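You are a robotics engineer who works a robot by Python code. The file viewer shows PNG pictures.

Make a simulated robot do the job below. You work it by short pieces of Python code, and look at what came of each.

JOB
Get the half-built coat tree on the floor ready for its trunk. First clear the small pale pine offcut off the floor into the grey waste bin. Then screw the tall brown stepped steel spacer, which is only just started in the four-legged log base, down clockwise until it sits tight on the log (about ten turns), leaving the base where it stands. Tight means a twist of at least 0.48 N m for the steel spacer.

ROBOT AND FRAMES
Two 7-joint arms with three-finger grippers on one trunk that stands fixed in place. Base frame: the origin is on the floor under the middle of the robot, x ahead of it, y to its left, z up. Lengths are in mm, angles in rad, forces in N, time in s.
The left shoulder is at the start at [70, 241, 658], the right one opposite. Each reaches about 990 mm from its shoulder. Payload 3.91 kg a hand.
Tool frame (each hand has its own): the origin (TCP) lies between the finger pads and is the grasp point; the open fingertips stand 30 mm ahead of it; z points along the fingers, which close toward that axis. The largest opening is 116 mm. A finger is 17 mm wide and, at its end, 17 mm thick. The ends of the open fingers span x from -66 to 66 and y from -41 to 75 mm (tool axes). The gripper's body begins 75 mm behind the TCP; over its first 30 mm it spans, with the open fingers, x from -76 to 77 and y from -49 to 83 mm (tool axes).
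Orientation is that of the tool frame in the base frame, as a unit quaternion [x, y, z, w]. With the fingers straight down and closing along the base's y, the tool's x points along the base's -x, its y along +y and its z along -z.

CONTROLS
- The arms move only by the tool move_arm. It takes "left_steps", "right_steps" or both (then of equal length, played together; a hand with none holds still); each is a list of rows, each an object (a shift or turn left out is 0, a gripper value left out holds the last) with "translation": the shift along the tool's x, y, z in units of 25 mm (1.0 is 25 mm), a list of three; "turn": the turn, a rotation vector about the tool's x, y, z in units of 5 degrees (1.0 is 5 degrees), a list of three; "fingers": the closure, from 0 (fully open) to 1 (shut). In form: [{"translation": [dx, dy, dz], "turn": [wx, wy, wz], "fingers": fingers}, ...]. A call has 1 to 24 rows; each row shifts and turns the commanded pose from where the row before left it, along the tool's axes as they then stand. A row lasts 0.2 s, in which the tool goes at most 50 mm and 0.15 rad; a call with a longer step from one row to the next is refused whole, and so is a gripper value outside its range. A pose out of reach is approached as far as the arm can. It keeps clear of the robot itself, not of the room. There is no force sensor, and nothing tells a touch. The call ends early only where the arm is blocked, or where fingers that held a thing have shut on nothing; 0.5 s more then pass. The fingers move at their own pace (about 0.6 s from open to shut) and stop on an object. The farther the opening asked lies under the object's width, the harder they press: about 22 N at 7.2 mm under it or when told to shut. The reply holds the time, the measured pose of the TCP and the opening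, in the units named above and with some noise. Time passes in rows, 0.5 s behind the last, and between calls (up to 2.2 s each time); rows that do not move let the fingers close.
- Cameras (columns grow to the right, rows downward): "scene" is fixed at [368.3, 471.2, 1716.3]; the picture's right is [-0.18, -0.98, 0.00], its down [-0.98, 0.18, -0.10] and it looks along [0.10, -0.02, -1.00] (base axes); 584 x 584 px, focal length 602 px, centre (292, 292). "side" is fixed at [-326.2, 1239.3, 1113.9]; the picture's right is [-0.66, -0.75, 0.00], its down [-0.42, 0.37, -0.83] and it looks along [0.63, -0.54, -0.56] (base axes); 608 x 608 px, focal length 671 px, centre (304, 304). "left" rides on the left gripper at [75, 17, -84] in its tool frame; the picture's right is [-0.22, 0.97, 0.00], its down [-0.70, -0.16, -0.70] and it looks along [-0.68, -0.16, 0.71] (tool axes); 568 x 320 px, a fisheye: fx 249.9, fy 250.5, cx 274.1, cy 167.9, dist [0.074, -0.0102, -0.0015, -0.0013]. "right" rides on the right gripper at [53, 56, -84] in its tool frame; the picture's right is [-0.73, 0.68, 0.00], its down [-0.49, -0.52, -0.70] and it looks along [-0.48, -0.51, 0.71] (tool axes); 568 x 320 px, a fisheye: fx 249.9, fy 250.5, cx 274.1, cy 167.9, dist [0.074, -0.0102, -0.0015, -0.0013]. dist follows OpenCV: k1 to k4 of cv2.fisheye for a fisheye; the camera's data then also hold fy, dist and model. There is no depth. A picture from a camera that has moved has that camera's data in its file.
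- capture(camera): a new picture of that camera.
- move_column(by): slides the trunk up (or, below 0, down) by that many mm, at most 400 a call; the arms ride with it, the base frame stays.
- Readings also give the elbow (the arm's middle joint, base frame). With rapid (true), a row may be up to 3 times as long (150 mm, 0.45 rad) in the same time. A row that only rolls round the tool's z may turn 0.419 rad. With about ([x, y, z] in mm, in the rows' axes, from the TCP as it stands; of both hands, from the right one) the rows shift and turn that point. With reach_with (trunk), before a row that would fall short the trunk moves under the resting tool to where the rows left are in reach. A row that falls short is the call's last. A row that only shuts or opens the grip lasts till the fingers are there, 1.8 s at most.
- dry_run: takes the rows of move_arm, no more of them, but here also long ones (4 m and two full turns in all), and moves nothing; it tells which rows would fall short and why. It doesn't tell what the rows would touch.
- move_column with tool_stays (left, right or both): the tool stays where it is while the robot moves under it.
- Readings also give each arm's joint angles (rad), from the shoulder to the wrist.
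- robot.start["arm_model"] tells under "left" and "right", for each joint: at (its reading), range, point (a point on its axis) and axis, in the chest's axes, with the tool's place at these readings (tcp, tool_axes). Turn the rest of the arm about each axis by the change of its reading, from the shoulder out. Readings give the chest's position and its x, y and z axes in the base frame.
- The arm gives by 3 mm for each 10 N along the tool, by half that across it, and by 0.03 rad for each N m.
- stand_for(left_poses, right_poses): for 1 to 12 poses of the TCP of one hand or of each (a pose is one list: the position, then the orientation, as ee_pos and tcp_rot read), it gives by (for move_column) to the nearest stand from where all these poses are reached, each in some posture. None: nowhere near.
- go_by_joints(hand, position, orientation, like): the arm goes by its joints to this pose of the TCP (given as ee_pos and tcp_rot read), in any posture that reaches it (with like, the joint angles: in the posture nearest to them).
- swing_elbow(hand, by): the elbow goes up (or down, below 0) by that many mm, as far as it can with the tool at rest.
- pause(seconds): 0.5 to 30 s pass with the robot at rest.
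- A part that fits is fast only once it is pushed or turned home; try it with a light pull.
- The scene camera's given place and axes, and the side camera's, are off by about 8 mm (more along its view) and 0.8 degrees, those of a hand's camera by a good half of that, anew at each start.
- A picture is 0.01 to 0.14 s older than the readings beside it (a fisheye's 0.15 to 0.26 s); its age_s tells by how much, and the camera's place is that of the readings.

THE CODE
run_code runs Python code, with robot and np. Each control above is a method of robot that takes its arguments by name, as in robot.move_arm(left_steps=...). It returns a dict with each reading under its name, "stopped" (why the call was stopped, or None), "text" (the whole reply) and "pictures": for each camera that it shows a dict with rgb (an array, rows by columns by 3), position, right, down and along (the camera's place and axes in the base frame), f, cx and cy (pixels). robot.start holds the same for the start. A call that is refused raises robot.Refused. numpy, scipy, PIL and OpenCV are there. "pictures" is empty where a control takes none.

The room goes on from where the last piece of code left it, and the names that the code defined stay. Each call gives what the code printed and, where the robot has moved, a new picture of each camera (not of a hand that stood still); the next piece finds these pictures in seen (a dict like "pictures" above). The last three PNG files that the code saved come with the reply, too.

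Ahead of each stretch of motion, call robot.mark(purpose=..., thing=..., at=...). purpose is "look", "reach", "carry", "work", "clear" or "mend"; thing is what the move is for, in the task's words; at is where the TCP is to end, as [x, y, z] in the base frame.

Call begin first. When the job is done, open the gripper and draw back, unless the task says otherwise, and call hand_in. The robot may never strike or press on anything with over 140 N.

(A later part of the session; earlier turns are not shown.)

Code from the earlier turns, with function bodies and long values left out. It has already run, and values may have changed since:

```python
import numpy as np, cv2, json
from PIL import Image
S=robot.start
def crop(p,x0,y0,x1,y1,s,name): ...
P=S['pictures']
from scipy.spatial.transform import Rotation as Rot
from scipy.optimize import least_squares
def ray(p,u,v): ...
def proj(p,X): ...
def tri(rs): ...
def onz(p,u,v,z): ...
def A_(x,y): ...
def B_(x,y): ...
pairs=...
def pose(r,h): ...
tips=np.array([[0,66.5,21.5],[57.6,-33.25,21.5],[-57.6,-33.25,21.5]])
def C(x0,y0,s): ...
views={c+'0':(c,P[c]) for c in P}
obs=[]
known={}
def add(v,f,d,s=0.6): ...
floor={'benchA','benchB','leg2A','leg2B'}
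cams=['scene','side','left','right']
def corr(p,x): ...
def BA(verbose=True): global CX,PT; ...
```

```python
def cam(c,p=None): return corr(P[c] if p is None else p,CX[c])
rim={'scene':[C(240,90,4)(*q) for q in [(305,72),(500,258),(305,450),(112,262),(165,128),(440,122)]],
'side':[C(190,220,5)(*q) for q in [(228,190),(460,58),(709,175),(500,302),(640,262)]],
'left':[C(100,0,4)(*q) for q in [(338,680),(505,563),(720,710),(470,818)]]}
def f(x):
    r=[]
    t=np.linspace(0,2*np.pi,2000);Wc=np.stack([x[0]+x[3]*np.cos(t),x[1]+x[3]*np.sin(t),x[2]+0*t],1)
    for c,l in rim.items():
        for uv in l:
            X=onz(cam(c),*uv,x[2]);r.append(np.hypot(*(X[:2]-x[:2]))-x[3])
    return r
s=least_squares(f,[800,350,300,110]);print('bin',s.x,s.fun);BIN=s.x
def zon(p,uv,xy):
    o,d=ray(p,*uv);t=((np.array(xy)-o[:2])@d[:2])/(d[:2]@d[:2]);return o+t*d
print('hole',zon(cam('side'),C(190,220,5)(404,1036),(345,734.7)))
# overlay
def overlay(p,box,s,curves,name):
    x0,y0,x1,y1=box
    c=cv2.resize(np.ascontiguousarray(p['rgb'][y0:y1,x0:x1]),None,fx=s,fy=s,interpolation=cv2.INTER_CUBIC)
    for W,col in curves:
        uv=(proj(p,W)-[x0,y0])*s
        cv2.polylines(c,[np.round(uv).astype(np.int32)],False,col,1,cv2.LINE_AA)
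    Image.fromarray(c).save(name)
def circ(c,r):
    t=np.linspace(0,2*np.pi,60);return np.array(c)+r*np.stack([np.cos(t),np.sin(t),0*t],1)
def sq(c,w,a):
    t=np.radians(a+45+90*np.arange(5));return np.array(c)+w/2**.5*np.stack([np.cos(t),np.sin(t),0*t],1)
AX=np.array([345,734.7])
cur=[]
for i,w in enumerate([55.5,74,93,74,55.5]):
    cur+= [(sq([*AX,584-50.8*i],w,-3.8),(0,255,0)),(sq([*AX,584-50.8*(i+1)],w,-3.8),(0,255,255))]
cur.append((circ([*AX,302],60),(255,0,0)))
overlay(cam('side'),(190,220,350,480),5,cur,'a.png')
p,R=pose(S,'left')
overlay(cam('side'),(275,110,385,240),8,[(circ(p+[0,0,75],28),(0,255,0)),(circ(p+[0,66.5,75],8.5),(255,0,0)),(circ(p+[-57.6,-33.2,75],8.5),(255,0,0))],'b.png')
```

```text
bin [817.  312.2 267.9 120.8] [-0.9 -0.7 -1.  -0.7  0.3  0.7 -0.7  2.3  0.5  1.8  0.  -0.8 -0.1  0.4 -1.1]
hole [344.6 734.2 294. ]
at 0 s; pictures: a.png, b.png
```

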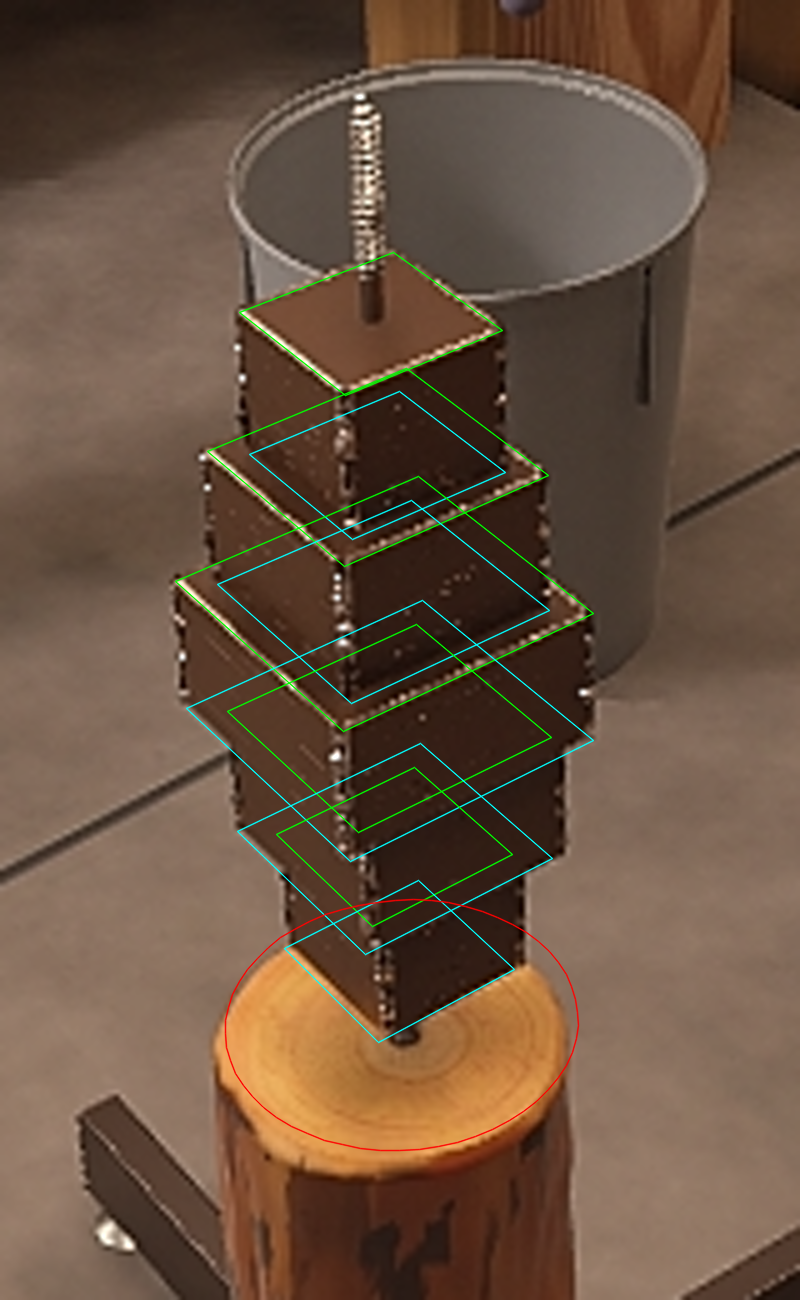

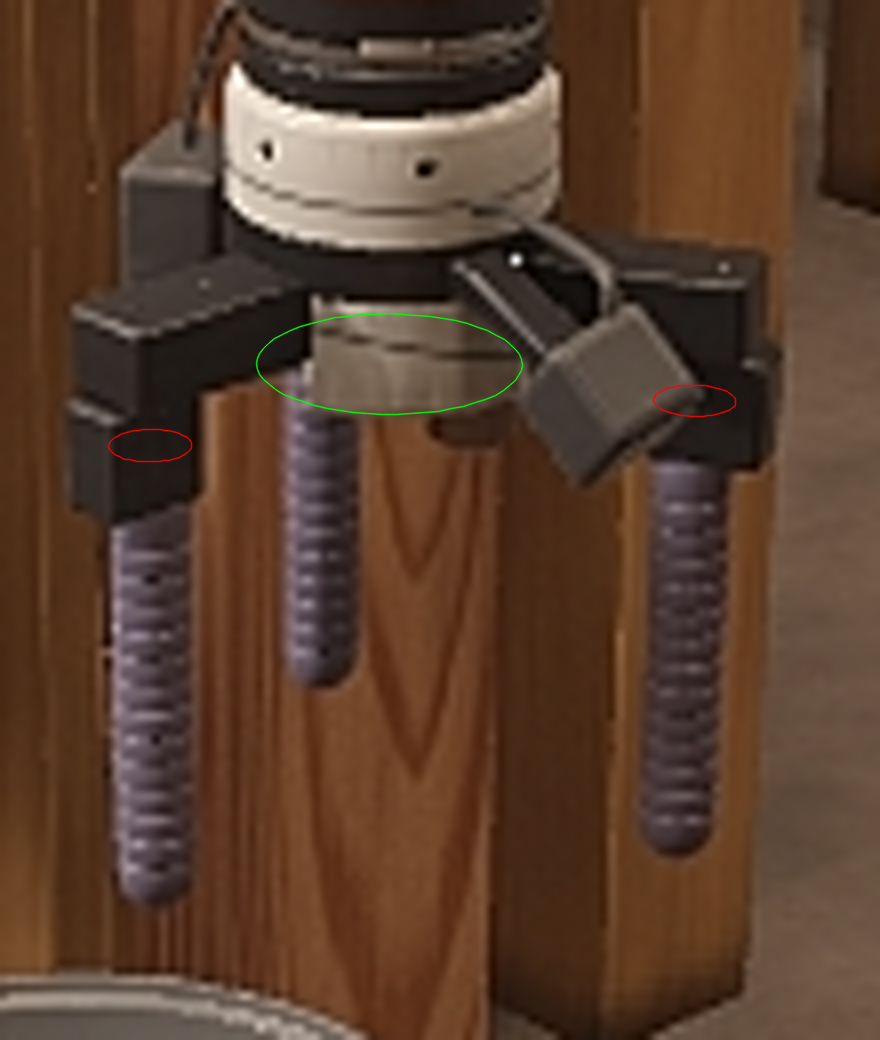

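```python
from scipy.spatial.transform import Slerp
R0=Rot.from_quat([0,1,0,0])
def yawR(d): return Rot.from_euler('z',d,degrees=True)*R0
def rows_from(p,R,poses):
    rows=[]
    for q in poses:
        p2,R2=np.array(q[0],float),q[1]
        r={'translation':(R.inv().apply(p2-p)/25).tolist(),'turn':(np.degrees((R.inv()*R2).as_rotvec())/5).tolist()}
        if len(q)>2 and q[2] is not None: r['fingers']=float(q[2])
        rows.append(r);p,R=p2,R2
    return rows
def bez(ctrl,Ra,Rb,n,f=None,rs=(0,1)):
    from scipy.special import comb
    c=np.array(ctrl,float);m=len(c)-1;t=np.linspace(0,1,600)
    B=np.stack([comb(m,i)*t**i*(1-t)**(m-i) for i in range(m+1)],1)@c
    L=np.r_[0,np.cumsum(np.linalg.norm(np.diff(B,axis=0),axis=1))]
    w=np.minimum(np.minimum(np.arange(1,n+1),np.arange(n,0,-1)),3.);s=np.cumsum(w)/w.sum()
    sl=Slerp([0,1],Rot.concatenate([Ra,Rb]))
    out=[(np.array([np.interp(u*L[-1],L,B[:,k]) for k in range(3)]),sl(np.clip((u-rs[0])/(rs[1]-rs[0]),0,1)),f) for u in s]
    print('len',round(L[-1]),'max step',round(L[-1]*w.max()/w.sum(),1))
    return out
def show(r):
    print(r['time'],r['stopped'],r['left_ee_pos'],r['left_tcp_rot'],r['left_opening'],r['left_joint angles'],r['left_elbow'],r['chest position'])
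oc=np.mean([PT[k] for k in('offFL','offFR','offNL','offNR')],0)
d=(PT['offFL']+PT['offFR']-PT['offNL']-PT['offNR']);ang=np.degrees(np.arctan2(d[1],d[0]));print(oc,ang)
print('base edge',[onz(cam('scene'),*uv,z) for uv,z in (((420,365),60),((385,400),60),((500,352),200))])
p,R=pose(S,'left')
G=np.array([464,154.5,35.]);RG=yawR(2)
path=bez([p,[468,400,400],[464,154.5,300],[464,154.5,120]],R,RG,17)
rows=rows_from(p,R,path)
print(robot.dry_run(left_steps=rows)['text'])
RB=Rot.from_euler('y',-10,degrees=True)*RG;print(RB.apply([0,0,1])*10)
print(robot.dry_run(left_steps=rows_from(p,R,path+[(G,RG),([500,170,300],RG),([790,305,370],RB),([815,312,222],RB)]))['text'])
```

```text
[456.  149.4  38.4] -58.01136718212485
base edge [array([252.4, 112.6,  60. ]), array([175.4, 224.8,  60. ]), array([259.6, -63. , 200. ])]
len 610 max step 40.7
every row is in reach
[ 1.7  0.  -9.8]
every row is in reach
at 0 s; pictures: scene, side
```

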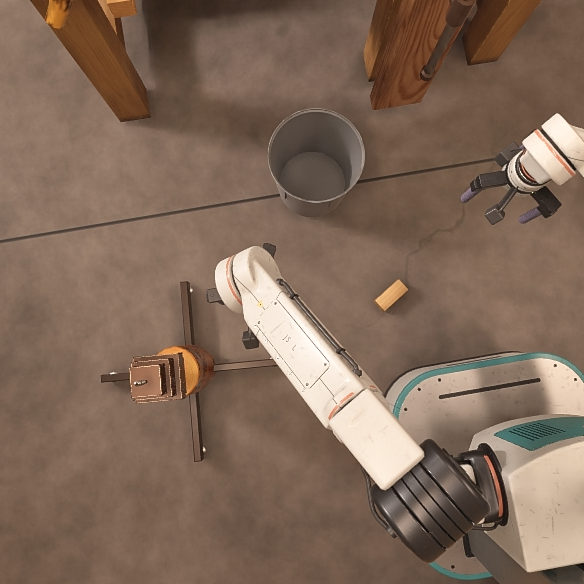

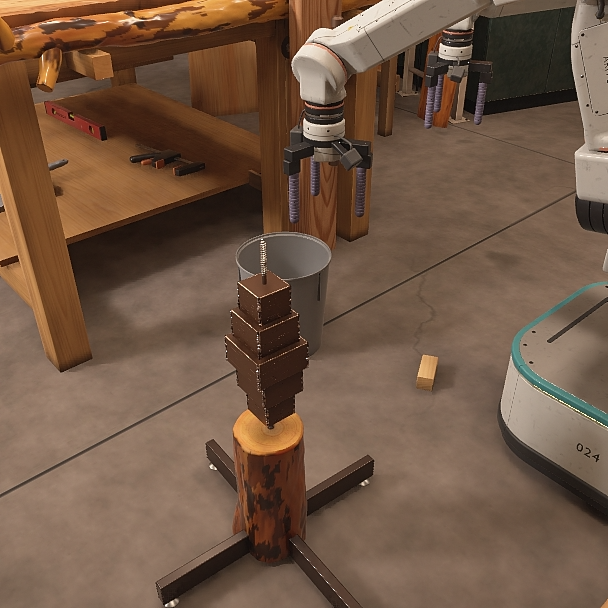

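```python
robot.mark(purpose='reach',thing='pine offcut',at=G.tolist())
r=robot.move_arm(left_steps=rows);show(r);print(r['text'])
cmd=path[-1][:2]
```

```text
4.5 None [463.2, 156.0, 119.1] [-0.018, 1.0, 0.001, -0.001] 115.8 [1.878, -0.213, 0.059, 1.855, 0.419, -0.016, -0.155] [422.6, 162.1, 734.2] [2.2, -0.4, 656.2]
time: 4.5
left_ee_pos: [463.2, 156.0, 119.1]
left_tcp_rot: [-0.018, 1.0, 0.001, -0.001]
left_opening: 115.8
left_joint angles: [1.878, -0.213, 0.059, 1.855, 0.419, -0.016, -0.155]
left_elbow: [422.6, 162.1, 734.2]
right_ee_pos: [581.9, 18.8, 631.4]
right_tcp_rot: [0.001, 1.0, -0.001, -0.001]
right_opening: 116.4
right_joint angles: [2.218, 0.271, 1.216, 1.478, 1.634, 1.81, -2.637]
right_elbow: [368.9, -311.4, 868.0]
left joints allow a turn about the tool's z of: [6.109, -4.014]
trunk travel left (down, up): [-195.0, 645.0]
chest position: [2.2, -0.4, 656.2]
chest axes: [[1.0, 0.0, -0.0043], [0.0, 1.0, 0.0], [0.0043, 0.0, 1.0]]
at 4 s; pictures: scene, left, side
```

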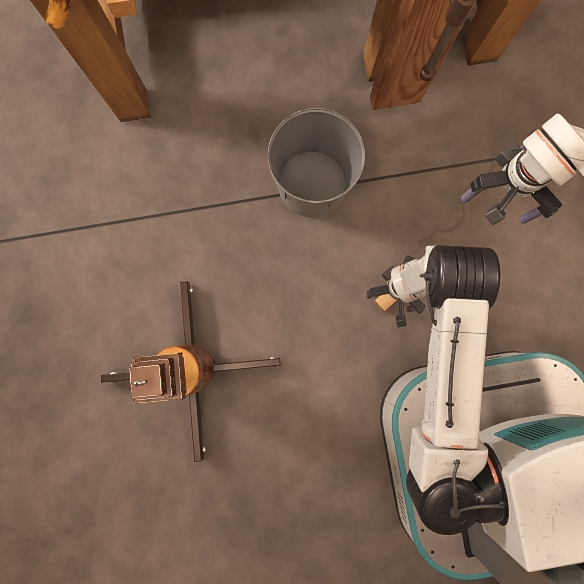

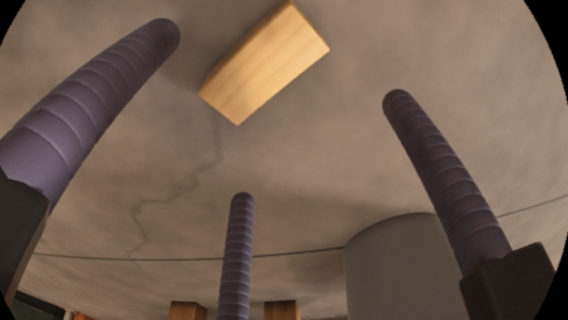

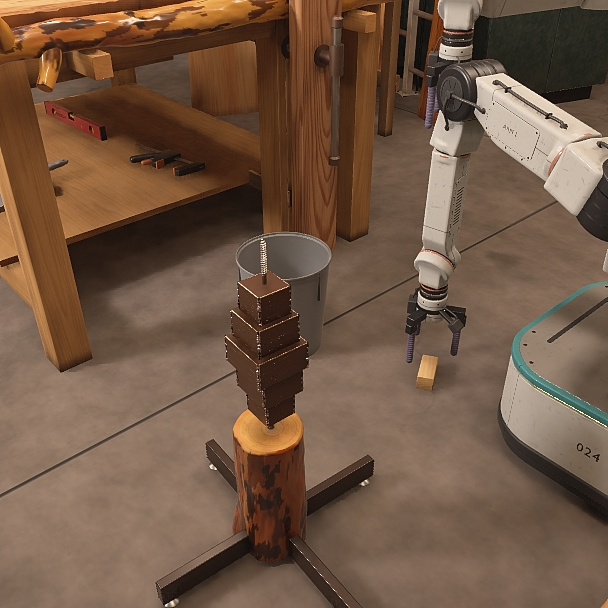

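```python
L=cam('left',seen['left'])
Q=np.array([onz(L,*uv,38.5) for uv in [(237.5,126),(198.5,94),(290,3),(330.5,50)]]);print(Q,Q.mean(0))
overlay(L,(170,0,360,140),5,[(np.array([PT[k] for k in('offFL','offFR','offNR','offNL','offFL')]),(0,255,0))],'a.png')
seen1=dict(seen);r1=r
crop(seen['side'],390,290,490,400,8,'b.png')
```

```text
[[498.5 122.   38.5]
 [463.9 101.2  38.5]
 [415.  178.3  38.5]
 [449.7 200.1  38.5]] [456.8 150.4  38.5]
at 4 s; pictures: a.png, b.png
```

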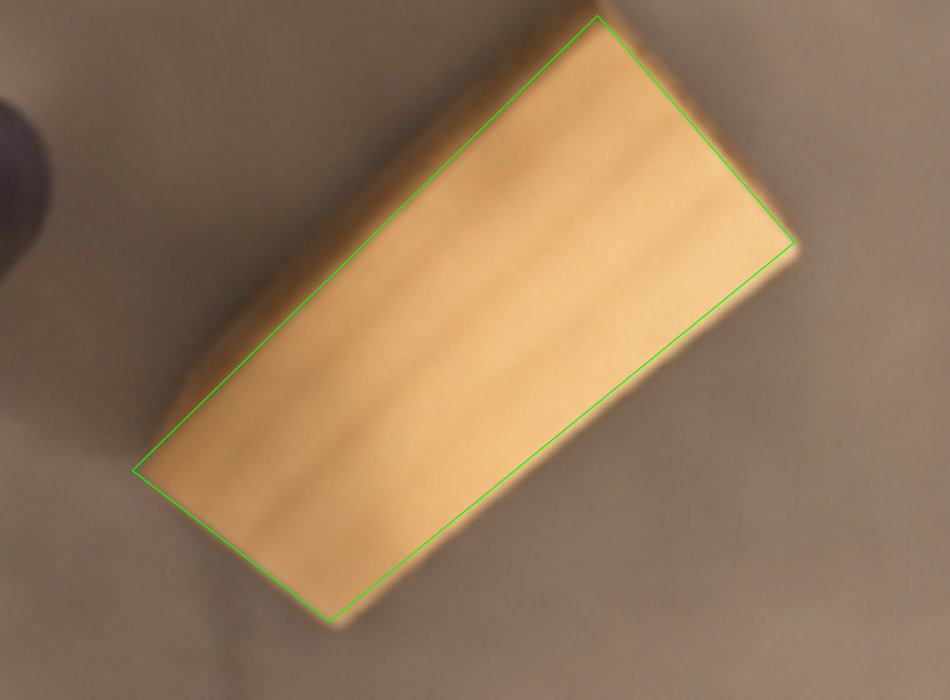

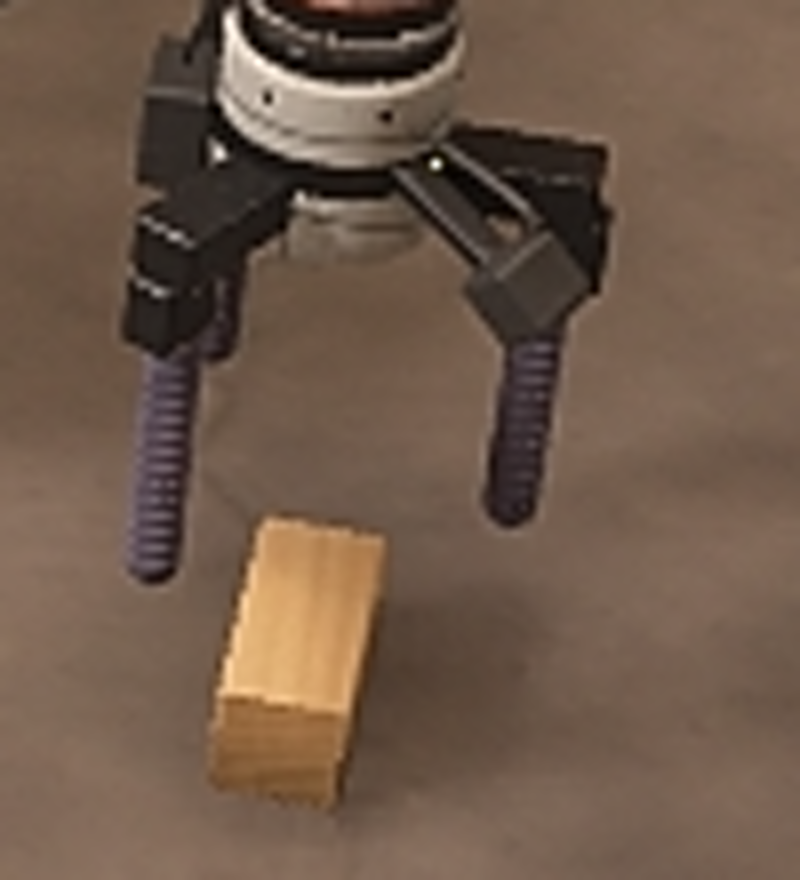

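```python
G=np.array([464.8,155.2,36.])
path=bez([cmd[0],G],cmd[1],RG,4)+[(G,RG,None),(G,RG,1.0)]
robot.mark(purpose='reach',thing='pine offcut',at=G.tolist())
r=robot.move_arm(left_steps=rows_from(*cmd,path));show(r);cmd=path[-1][:2]
```

```text
len 84 max step 28.0
10.8 None [464.4, 156.3, 35.8] [-0.018, 1.0, 0.001, -0.001] 8.8 [1.649, -0.211, 0.019, 1.655, 0.4, 0.012, -0.159] [433.1, 161.9, 653.4] [2.3, -0.4, 656.2]
at 11 s; pictures: scene, left, side
```

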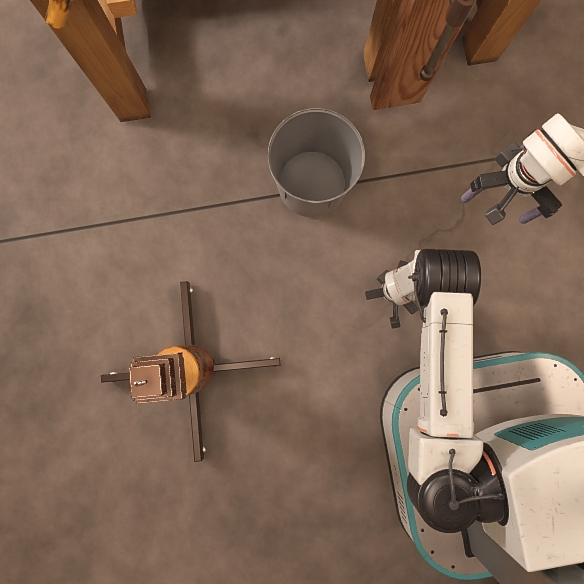

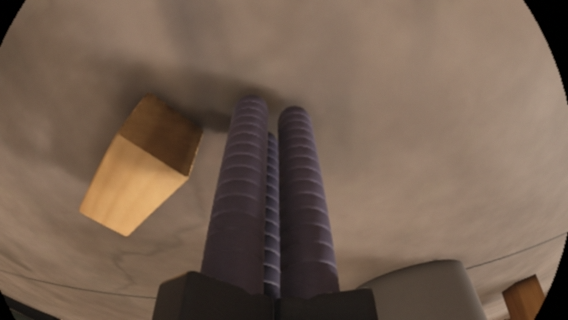

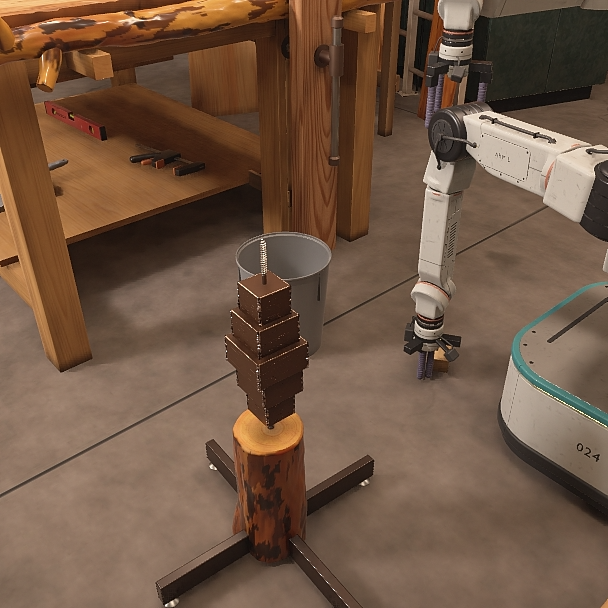

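```python
print(r['text'])
L=cam('left',seen['left'])
crop(L,60,70,340,260,4,'a.png')
crop(seen['side'],390,300,490,400,8,'b.png')
Q=np.array([onz(L,*uv,38.5) for uv in [(126.5,236.5),(79.5,211),(117,134),(188.5,178)]]);print(Q,Q.mean(0),np.linalg.norm(Q-np.roll(Q,1,0),axis=1))
print([onz(L,*uv,0) for uv in [(146,95),(203,128)]])
```

```text
time: 10.8
left_ee_pos: [464.4, 156.3, 35.8]
left_tcp_rot: [-0.018, 1.0, 0.001, -0.001]
left_opening: 8.8
left_joint angles: [1.649, -0.211, 0.019, 1.655, 0.4, 0.012, -0.159]
left_elbow: [433.1, 161.9, 653.4]
right_ee_pos: [581.9, 18.8, 631.4]
right_tcp_rot: [0.001, 1.0, -0.001, -0.001]
right_opening: 116.4
right_joint angles: [2.218, 0.271, 1.216, 1.478, 1.634, 1.81, -2.637]
right_elbow: [368.9, -311.4, 868.0]
left joints allow a turn about the tool's z of: [6.109, -6.109]
trunk travel left (down, up): [-195.0, 645.0]
chest position: [2.3, -0.4, 656.2]
chest axes: [[1.0, 0.0, -0.0043], [0.0, 1.0, 0.0], [0.0043, 0.0, 1.0]]
[[516.9  37.4  38.5]
 [483.7  17.5  38.5]
 [434.7  92.7  38.5]
 [467.6 114.8  38.5]] [475.7  65.6  38.5] [91.8 38.7 89.6 39.6]
[array([435.8,  90.4,  -0. ]), array([465.2, 114.9,   0. ])]
at 11 s; pictures: a.png, b.png
```

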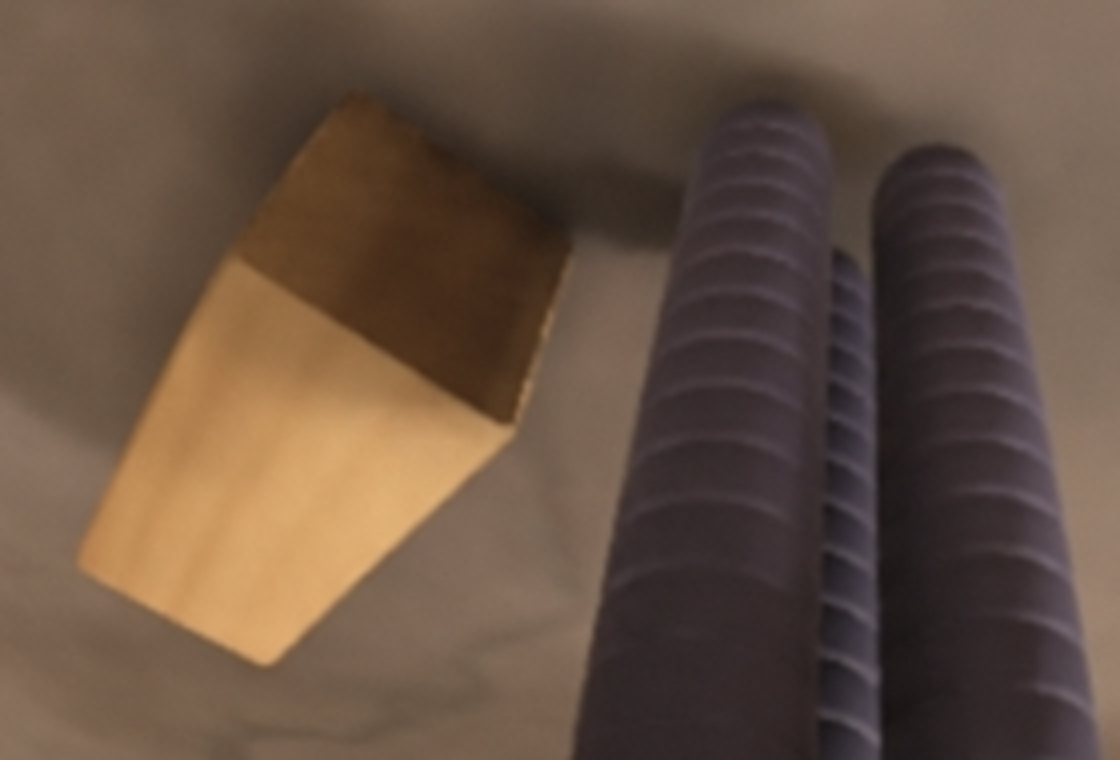

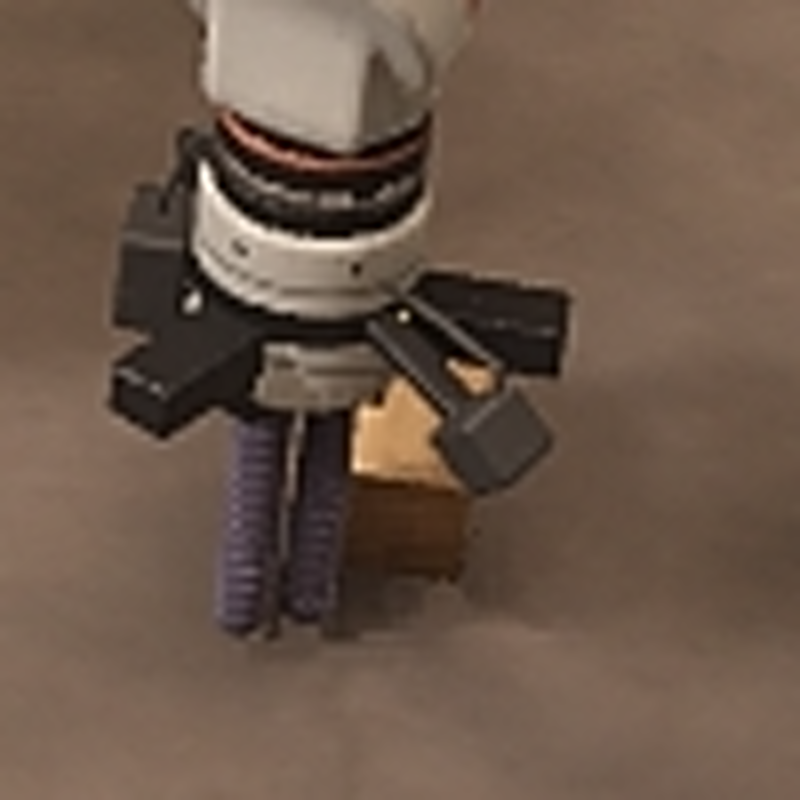

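```python
G=np.array([483.9,69.8,36.]);RG=yawR(2.8)
p=cmd[0]
path=[(p+[0,0,18],cmd[1],0.15),(p+[1,-4,44],cmd[1],None),(p+[5,-22,58],yawR(2.3),None),(G+[-7,32,60],RG,None),(G+[-1,6,55],RG,None),(G+[0,0,42],RG,None),(G+[0,0,16],RG,None),(G,RG,None)]
rows=rows_from(*cmd,path)
t=robot.dry_run(left_steps=rows)['text'];print(t)
if t.startswith('every'):
    robot.mark(purpose='mend',thing='pine offcut',at=G.tolist())
    r=robot.move_arm(left_steps=rows);show(r);cmd=path[-1][:2]
```

```text
every row is in reach
15.0 None [482.5, 70.1, 36.1] [-0.026, 1.0, 0.002, -0.001] 97.9 [1.637, -0.412, 0.005, 1.522, 0.194, -0.126, 0.333] [412.0, 93.7, 644.8] [2.2, -0.7, 656.3]
at 15 s; pictures: scene, left, side
```

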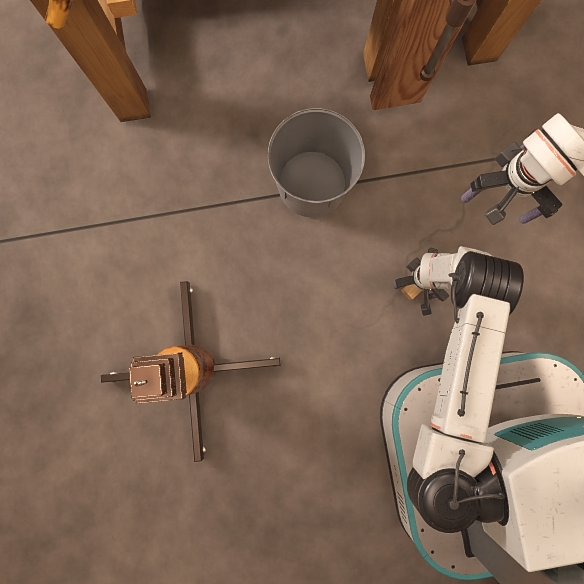

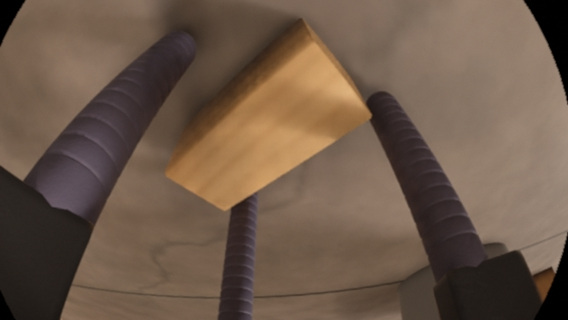

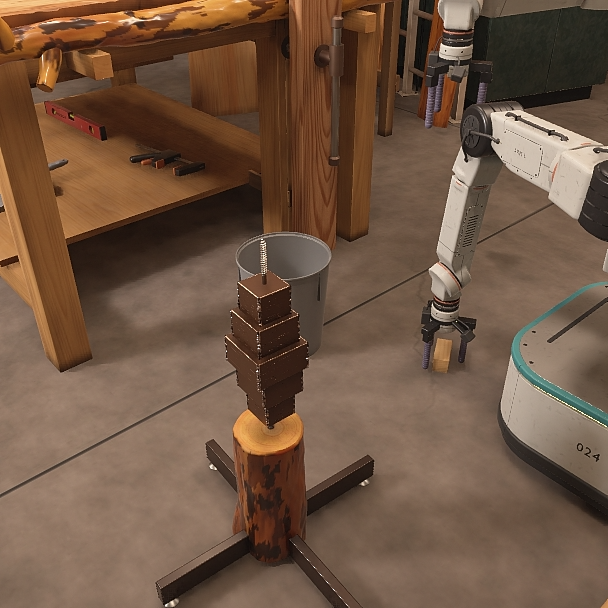

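```python
L=cam('left',seen['left']);p,R=pose(r,'left')
Q=np.array([onz(L,*uv,38.5) for uv in [(225.5,211.5),(165.5,175),(303,19),(372,116)]]);print(Q,Q.mean(0)-p)
def F(o): return 1-o/115.5
robot.mark(purpose='reach',thing='pine offcut',at=G.tolist())
r=robot.move_arm(left_steps=[{'fingers':F(53)}]);show(r)
```

```text
[[517.6  39.5  38.5]
 [484.1  18.5  38.5]
 [427.2  92.4  38.5]
 [467.3 115.8  38.5]] [-8.4 -3.6  2.4]
16.3 None [482.7, 69.9, 36.0] [-0.025, 1.0, 0.001, -0.002] 58.1 [1.635, -0.412, 0.003, 1.52, 0.197, -0.131, 0.333] [411.8, 95.5, 647.1] [2.3, -0.6, 656.2]
at 16 s; pictures: scene, left, side
```

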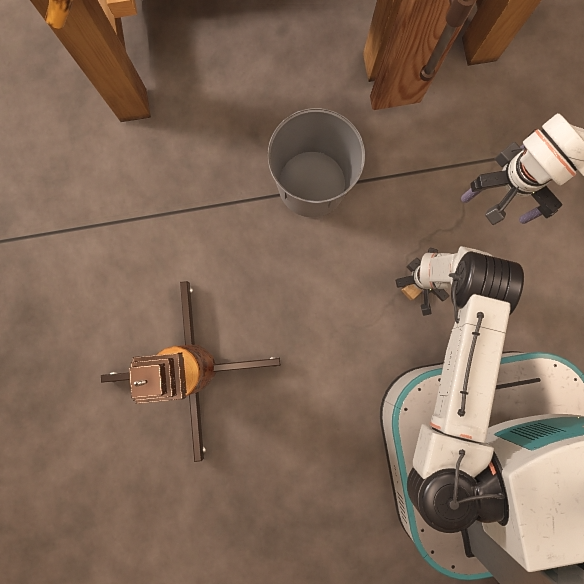

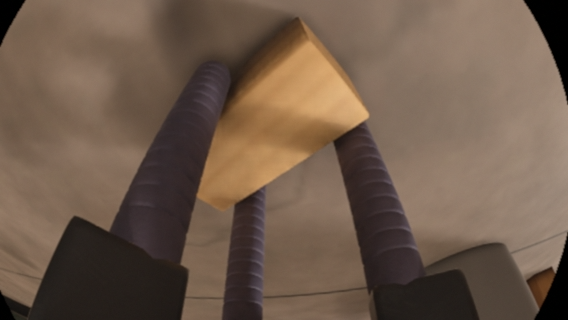

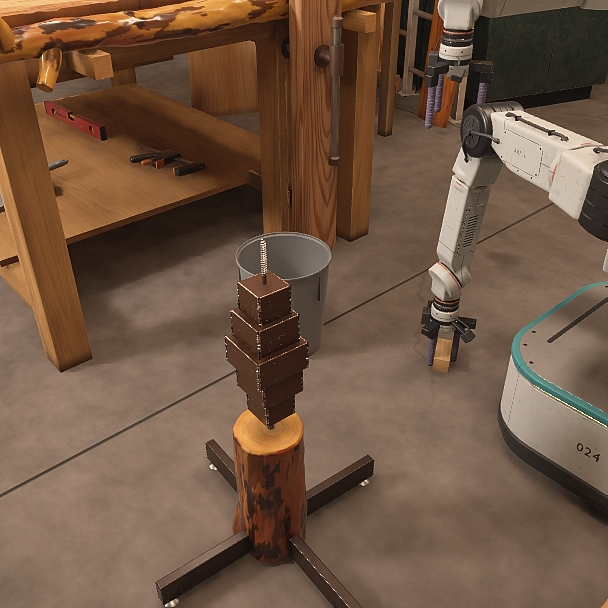

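```python
D=np.array([815,312,222.]);RB=Rot.from_euler('y',-10,degrees=True)*RG
path=bez([G,G+[0,25,130],[480,260,300],[600,305,450],[815,312,450],[808,312,330],D],cmd[1],RB,19,rs=(0.2,0.85))
def handpts(op):
    rr=op/2+8.5;pts=[]
    for a in(90,210,330):
        d=np.array([np.cos(np.radians(a)),np.sin(np.radians(a)),0])
        for z in np.linspace(-58,30,10): pts.append(d*(rr+8.5)+[0,0,z])
        pts+= [d*(rr+17)+[0,0,-58],d*85+[0,0,-78]]
    pts+=[[80,18,-62],[98,22,-82]]
    return np.array(pts)
blk=np.array([R.inv().apply(q-p+[0,0,dz]) for q in Q for dz in(0,-38.5)])
for q in path:
    W=q[0]+q[1].apply(np.vstack([handpts(80),blk]))
    dd=np.hypot(np.hypot(*(W[:,:2]-BIN[:2]).T)-117,W[:,2]-BIN[2]).min()
    print(q[0],round(dd))
rows=rows_from(*cmd,path);print(robot.dry_run(left_steps=rows)['text'])
```

```text
len 738 max step 43.4
[483.9  73.2  50.1] 290
[484.1  82.8  77.3] 274
[485.7 102.  116.3] 251
[489.9 124.1 153.4] 225
[497.2 147.4 189.3] 202
[508.1 171.  224.1] 183
[523.1 194.2 257.6] 166
[542.7 216.4 289.4] 136
[567.  237.1 318.8] 108
[596.2 256.  344.7] 87
[630.2 272.6 365.9] 80
[668.7 286.6 380.1] 81
[710.3 297.7 384.2] 78
[751.5 305.5 373.8] 62
[784.5 309.8 346.6] 48
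[803.7 311.5 307.9] 52
[811.9 312.  265.3] 49
[814.1 312.  236.5] 28
[815. 312. 222.] 18
every row is in reach
at 16 s; pictures: scene, side
```

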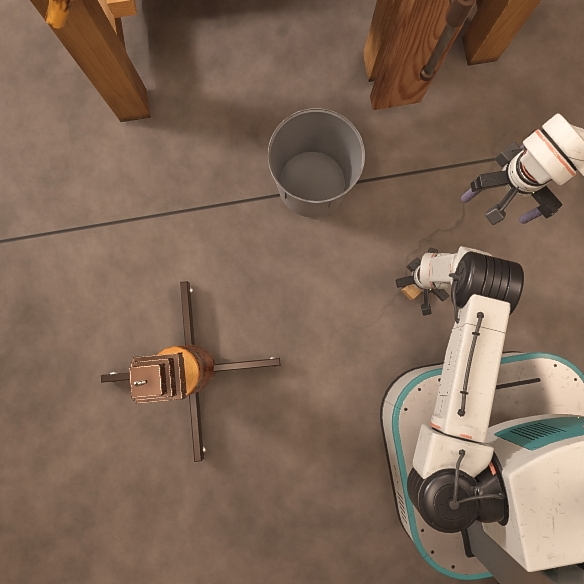

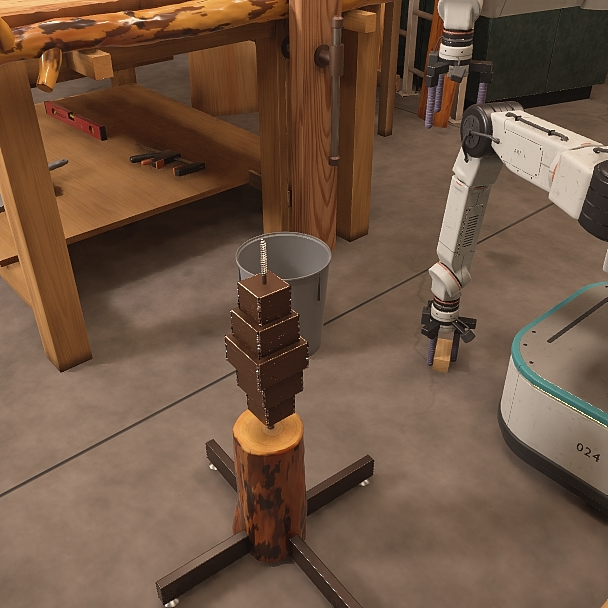

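```python
D=np.array([820,312,222.])
path=bez([G,G+[0,25,130],[480,260,300],[600,305,450],[818,312,450],[812,312,330],D],cmd[1],RB,19,rs=(0.2,0.85))
rows=rows_from(*cmd,path);t=robot.dry_run(left_steps=rows)['text'];print(t)
if t.startswith('every'):
    robot.mark(purpose='carry',thing='pine offcut',at=D.tolist())
    r=robot.move_arm(left_steps=rows);show(r);cmd=path[-1][:2]
```

```text
len 742 max step 43.6
every row is in reach
21.3 None [821.0, 311.4, 222.7] [-0.022, 0.996, 0.0, 0.087] 58.1 [1.606, 0.112, 0.042, 0.623, 0.208, -0.939, 0.202] [440.5, 279.1, 637.7] [3.7, 0.8, 657.0]
at 21 s; pictures: scene, left, side
```

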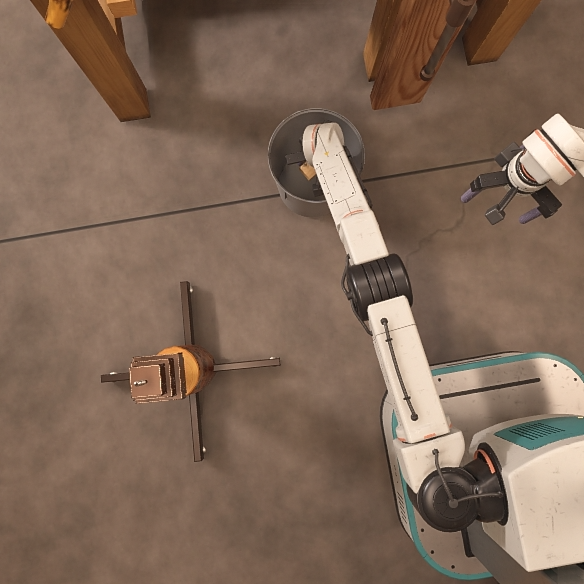

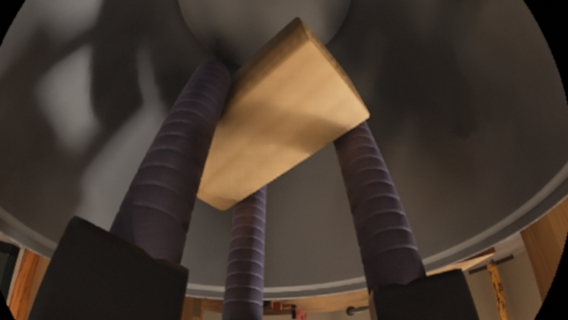

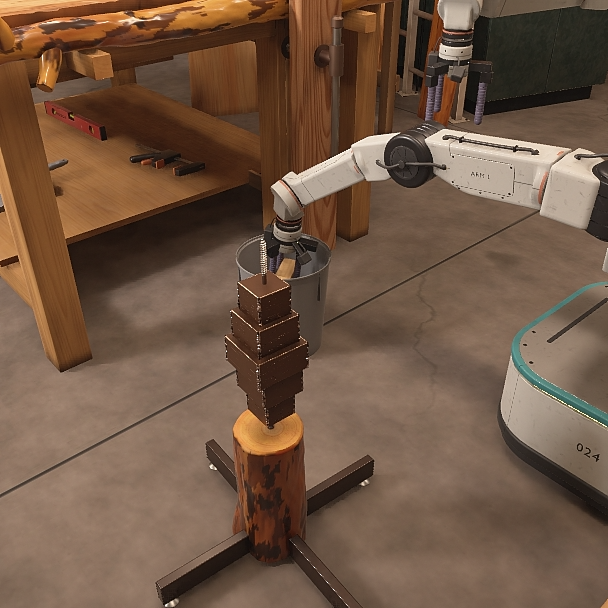

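```python
def finger_curves(L,p,R,rads):
    cur=[]
    for a,rr in zip((90,330,210),rads):
        c=np.array([np.cos(np.radians(a)),np.sin(np.radians(a)),0])*rr
        ax=p+R.apply(c+np.outer(np.linspace(-55,21.5,30),[0,0,1]))
        z=R.apply([0,0,1]);v=L['position']-ax[0];v-=z*(v@z);dist=np.linalg.norm(v);v/=dist;n=np.cross(z,v)
        s=8.5/dist
        for sg in(1,-1): cur.append((ax+8.5*(s*v+sg*np.sqrt(1-s*s)*n),(0,255,0)))
    return cur
L=cam('left',seen['left']);p,R=pose(r,'left')
overlay(L,(90,0,450,320),3,finger_curves(L,p,R,[58.1/2+8.5]*3),'a.png')
L0=cam('left');p0,R0_=pose(S,'left')
overlay(L0,(0,0,568,320),2,finger_curves(L0,p0,R0_,[66.4]*3),'b.png')
```

```text
at 21 s; pictures: a.png, b.png
```

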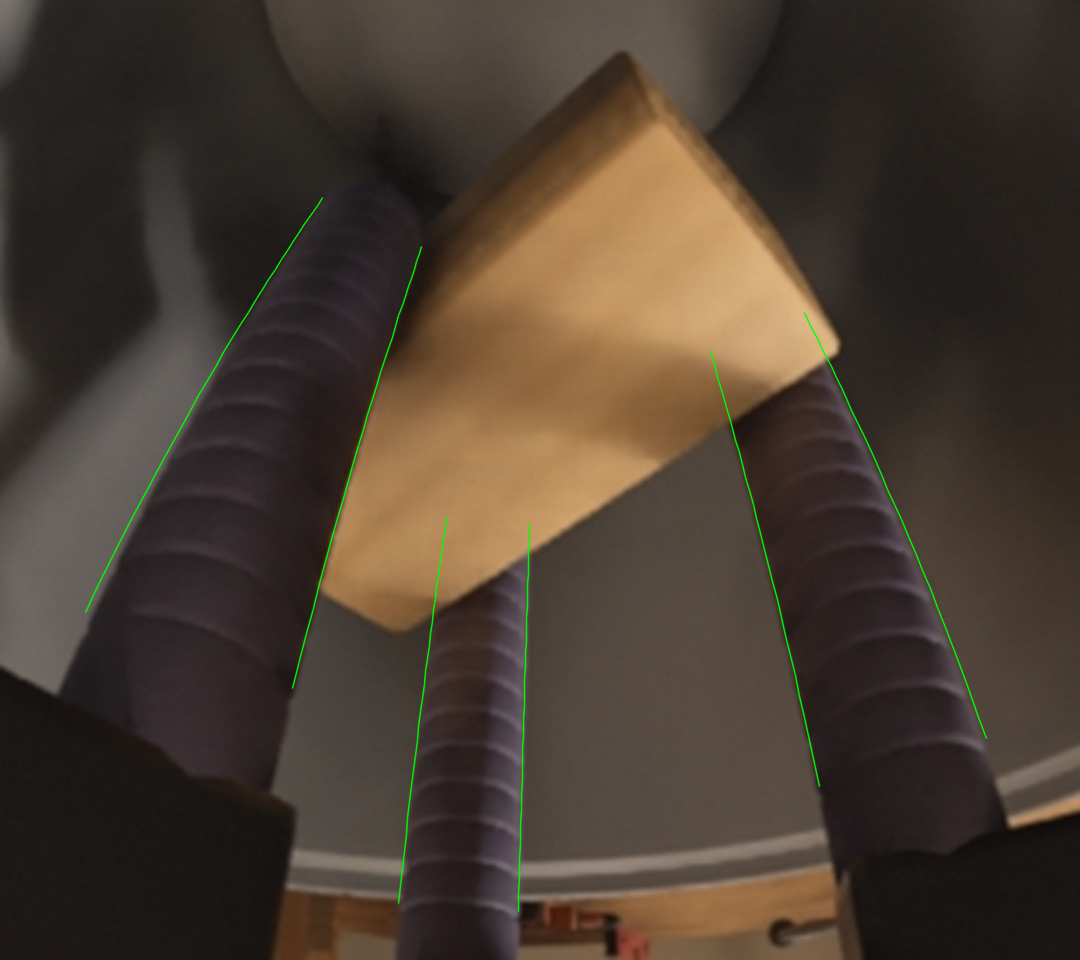

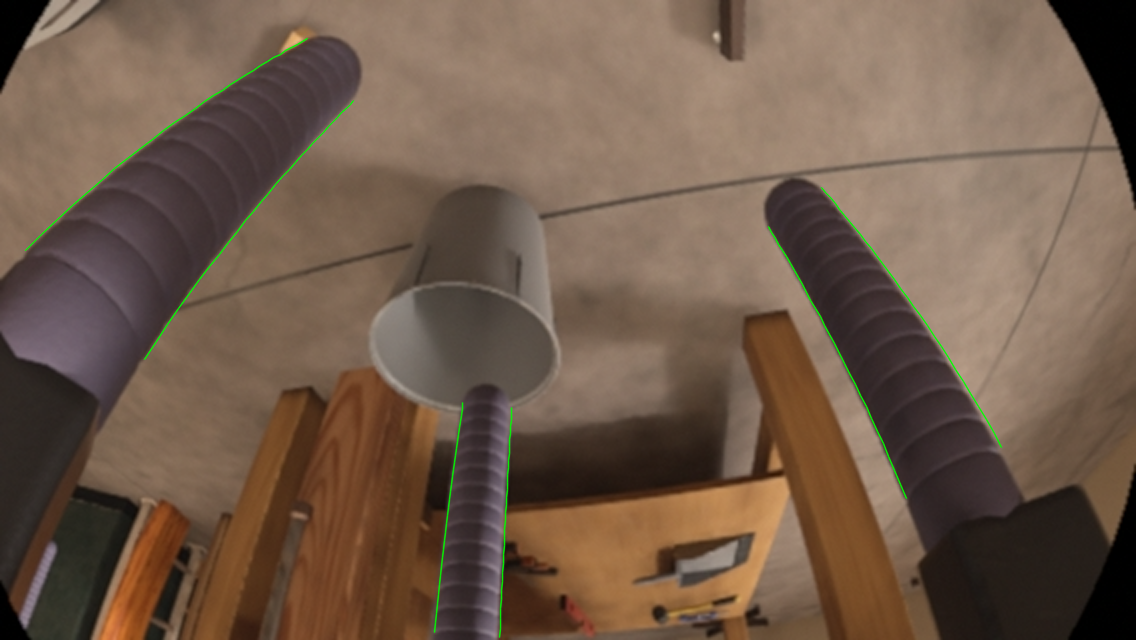

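```python
AM=S['arm_model']['left']
def fk(q,rr=None):
    rr=rr or r
    Rm=np.eye(3);t=np.zeros(3);pts=[]
    for i in range(7):
        a=np.array(AM['axis'][i]);a=a/np.linalg.norm(a);c=np.array(AM['point'][i])
        pts.append(Rm@c+t)
        Ri=Rot.from_rotvec(a*(q[i]-AM['at'][i])).as_matrix()
        t=Rm@(c-Ri@c)+t;Rm=Rm@Ri
    Cx=np.array(rr['chest axes']).T;cp=np.array(rr['chest position'])
    return Cx@(Rm@AM['tcp']+t)+cp,Rot.from_matrix(Cx@Rm@np.array(AM['tool_axes']).T),np.array(pts)@Cx.T+cp
lo,hi=np.array(AM['range']).T
def ik(p,R,q0):
    def f(q):
        a,b,_=fk(q);return np.r_[(a-p),300*(R.inv()*b).as_rotvec(),1.0*(q-q0)]
    l=lo.copy();h=hi.copy();l[6]=-9;h[6]=9
    return least_squares(f,np.clip(q0,l+1e-4,h-1e-4),bounds=(l,h)).x
q=np.array(r['left_joint angles']);print(fk(q)[0])
H=np.array([*AX,690.])
pp=bez([D,[805,312,340],[780,330,520],[560,520,760],[350,730,800],[*AX,760],H],RB,RB,27)
YH=190
n=len(pp);w=np.r_[0,0,.3,.7,np.ones(n-6),.7,.3];ys=np.cumsum(w)/w.sum()*(YH-2.8)+2.8
tl=np.interp(np.arange(n),[1,n-4],[10,0])
path=[(a[0],Rot.from_euler('y',-t_,degrees=True)*yawR(y)) for a,y,t_ in zip(pp,ys,tl)]
np.set_printoptions(precision=2)
for a in path:
    q=ik(*a,q);W=a[0]+a[1].apply(handpts(98))
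    dd=np.hypot(np.hypot(*(W[:,:2]-BIN[:2]).T)-117,W[:,2]-BIN[2]).min()
    ds=np.linalg.norm(W-[*AX,660],axis=1).min()
    print(a[0].round(),q,fk(q)[2][3].round(),round(dd),round(ds))
print(np.diff(ys).max())
```

```text
[820.9 311.2 226.3]
len 935 max step 37.4
[818. 312. 234.] [ 1.64  0.12  0.04  0.67  0.21 -0.93  0.2 ] [440. 283. 649.] 30 653
[815. 313. 259.] [ 1.72  0.12  0.03  0.76  0.2  -0.91  0.2 ] [440. 284. 679.] 45 637
[808. 316. 296.] [ 1.82  0.12  0.02  0.87  0.21 -0.92  0.24] [435. 286. 717.] 46 614
[798. 323. 331.] [ 1.92  0.13 -0.01  0.96  0.23 -0.93  0.32] [428. 288. 752.] 49 594
[787. 331. 366.] [ 2.01  0.12 -0.05  1.04  0.27 -0.95  0.44] [417. 288. 784.] 69 562
[773. 342. 399.] [ 2.1   0.12 -0.09  1.12  0.31 -0.97  0.56] [405. 289. 814.] 97 529
[758. 354. 431.] [ 2.18  0.12 -0.13  1.19  0.34 -1.    0.67] [391. 289. 841.] 129 497
[742. 368. 461.] [ 2.26  0.12 -0.17  1.25  0.38 -1.03  0.78] [375. 290. 866.] 163 466
[724. 384. 490.] [ 2.33  0.12 -0.21  1.3   0.42 -1.07  0.89] [359. 291. 887.] 192 437
[705. 400. 518.] [ 2.4   0.11 -0.26  1.35  0.45 -1.11  1.  ] [342. 291. 907.] 220 410
[685. 418. 544.] [ 2.46  0.11 -0.31  1.39  0.49 -1.15  1.1 ] [326. 291. 924.] 248 384
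[664. 436. 569.] [ 2.52  0.1  -0.37  1.42  0.52 -1.2   1.21] [309. 291. 938.] 275 361
[643. 455. 593.] [ 2.57  0.1  -0.42  1.45  0.55 -1.25  1.32] [294. 291. 951.] 302 341
[621. 475. 616.] [ 2.62  0.1  -0.48  1.46  0.58 -1.3   1.43] [279. 292. 961.] 329 322
[598. 496. 637.] [ 2.66  0.09 -0.54  1.48  0.61 -1.36  1.53] [266. 292. 970.] 358 306
[575. 517. 657.] [ 2.7   0.09 -0.6   1.48  0.63 -1.41  1.64] [254. 294. 977.] 386 286
[551. 539. 676.] [ 2.73  0.09 -0.67  1.48  0.65 -1.47  1.74] [243. 296. 982.] 416 247
[526. 562. 693.] [ 2.75  0.1  -0.73  1.47  0.67 -1.52  1.85] [234. 299. 986.] 447 207
[502. 585. 709.] [ 2.77  0.11 -0.8   1.46  0.69 -1.57  1.95] [226. 304. 989.] 478 167
[476. 609. 723.] [ 2.78  0.12 -0.86  1.44  0.71 -1.62  2.05] [220. 310. 991.] 511 130
[450. 633. 735.] [ 2.79  0.14 -0.93  1.41  0.73 -1.67  2.15] [214. 319. 991.] 544 97
[424. 658. 744.] [ 2.8   0.17 -0.99  1.38  0.74 -1.71  2.25] [210. 329. 991.] 577 71
[397. 684. 749.] [ 2.8   0.2  -1.06  1.35  0.75 -1.74  2.34] [207. 341. 988.] 610 59
[371. 710. 747.] [ 2.8   0.23 -1.12  1.33  0.76 -1.75  2.42] [205. 355. 985.] 632 65
[349. 731. 727.] [ 2.78  0.27 -1.18  1.35  0.76 -1.7   2.47] [207. 367. 979.] 634 71
[345. 735. 702.] [ 2.75  0.27 -1.2   1.39  0.76 -1.64  2.51] [215. 368. 975.] 618 67
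[345. 735. 690.] [ 2.74  0.27 -1.2   1.41  0.77 -1.6   2.53] [220. 368. 973.] 609 66
8.13913043478263
at 21 s; pictures: none, as the robot has not moved
```

```python
pp=bez([D,[805,312,340],[780,330,520],[560,520,760],[350,730,790],[*AX,750],[*AX,680]],RB,RB,24)
YH=176.2
n=len(pp);w=np.r_[0,.2,.7,np.ones(n-5),.8,.4];ys=np.cumsum(w)/w.sum()*(YH-2.8)+2.8
tl=np.interp(np.arange(n),[1,n-4],[10,0])
path=[(a[0],Rot.from_euler('y',-t_,degrees=True)*yawR(y)) for a,y,t_ in zip(pp,ys,tl)]
rows=rows_from(*cmd,path);t=robot.dry_run(left_steps=rows)['text'];print(t,np.diff(ys).max())
robot.mark(purpose='clear',thing='pine offcut',at=D.tolist())
r=robot.move_arm(left_steps=[{'fingers':F(98)}]);show(r)
Image.fromarray(robot.capture(camera='left')['pictures']['left']['rgb']).save('a.png')
if t.startswith('every'):
    robot.mark(purpose='reach',thing='steel spacer',at=[*AX.tolist(),591.])
    r=robot.move_arm(left_steps=rows);print(r['text']);cmd=path[-1][:2]
```

```text
len 932 max step 42.4
every row is in reach 8.218009478672997
22.0 None [820.7, 311.9, 222.7] [-0.022, 0.996, -0.001, 0.086] 97.9 [1.606, 0.113, 0.042, 0.621, 0.209, -0.942, 0.202] [439.0, 282.8, 637.7] [3.6, 0.8, 657.0]
time: 27.9
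left_ee_pos: [344.6, 732.8, 682.3]
left_tcp_rot: [0.999, -0.035, 0.001, -0.001]
left_opening: 97.9
left_joint angles: [2.697, 0.243, -1.237, 1.443, 0.827, -1.587, 2.229]
left_elbow: [234.4, 356.5, 970.8]
right_ee_pos: [582.3, 20.0, 631.0]
right_tcp_rot: [0.001, 1.0, -0.001, -0.001]
right_opening: 116.4
right_joint angles: [2.215, 0.271, 1.216, 1.478, 1.634, 1.808, -2.637]
right_elbow: [368.8, -309.3, 867.3]
left joints allow a turn about the tool's z of: [5.411, -0.873]
trunk travel left (down, up): [-195.0, 645.0]
chest position: [2.4, 0.6, 656.3]
chest axes: [[1.0, 0.0, -0.0036], [0.0, 1.0, -0.0018], [0.0036, 0.0018, 1.0]]
at 28 s; pictures: scene, left, side, a.png
```

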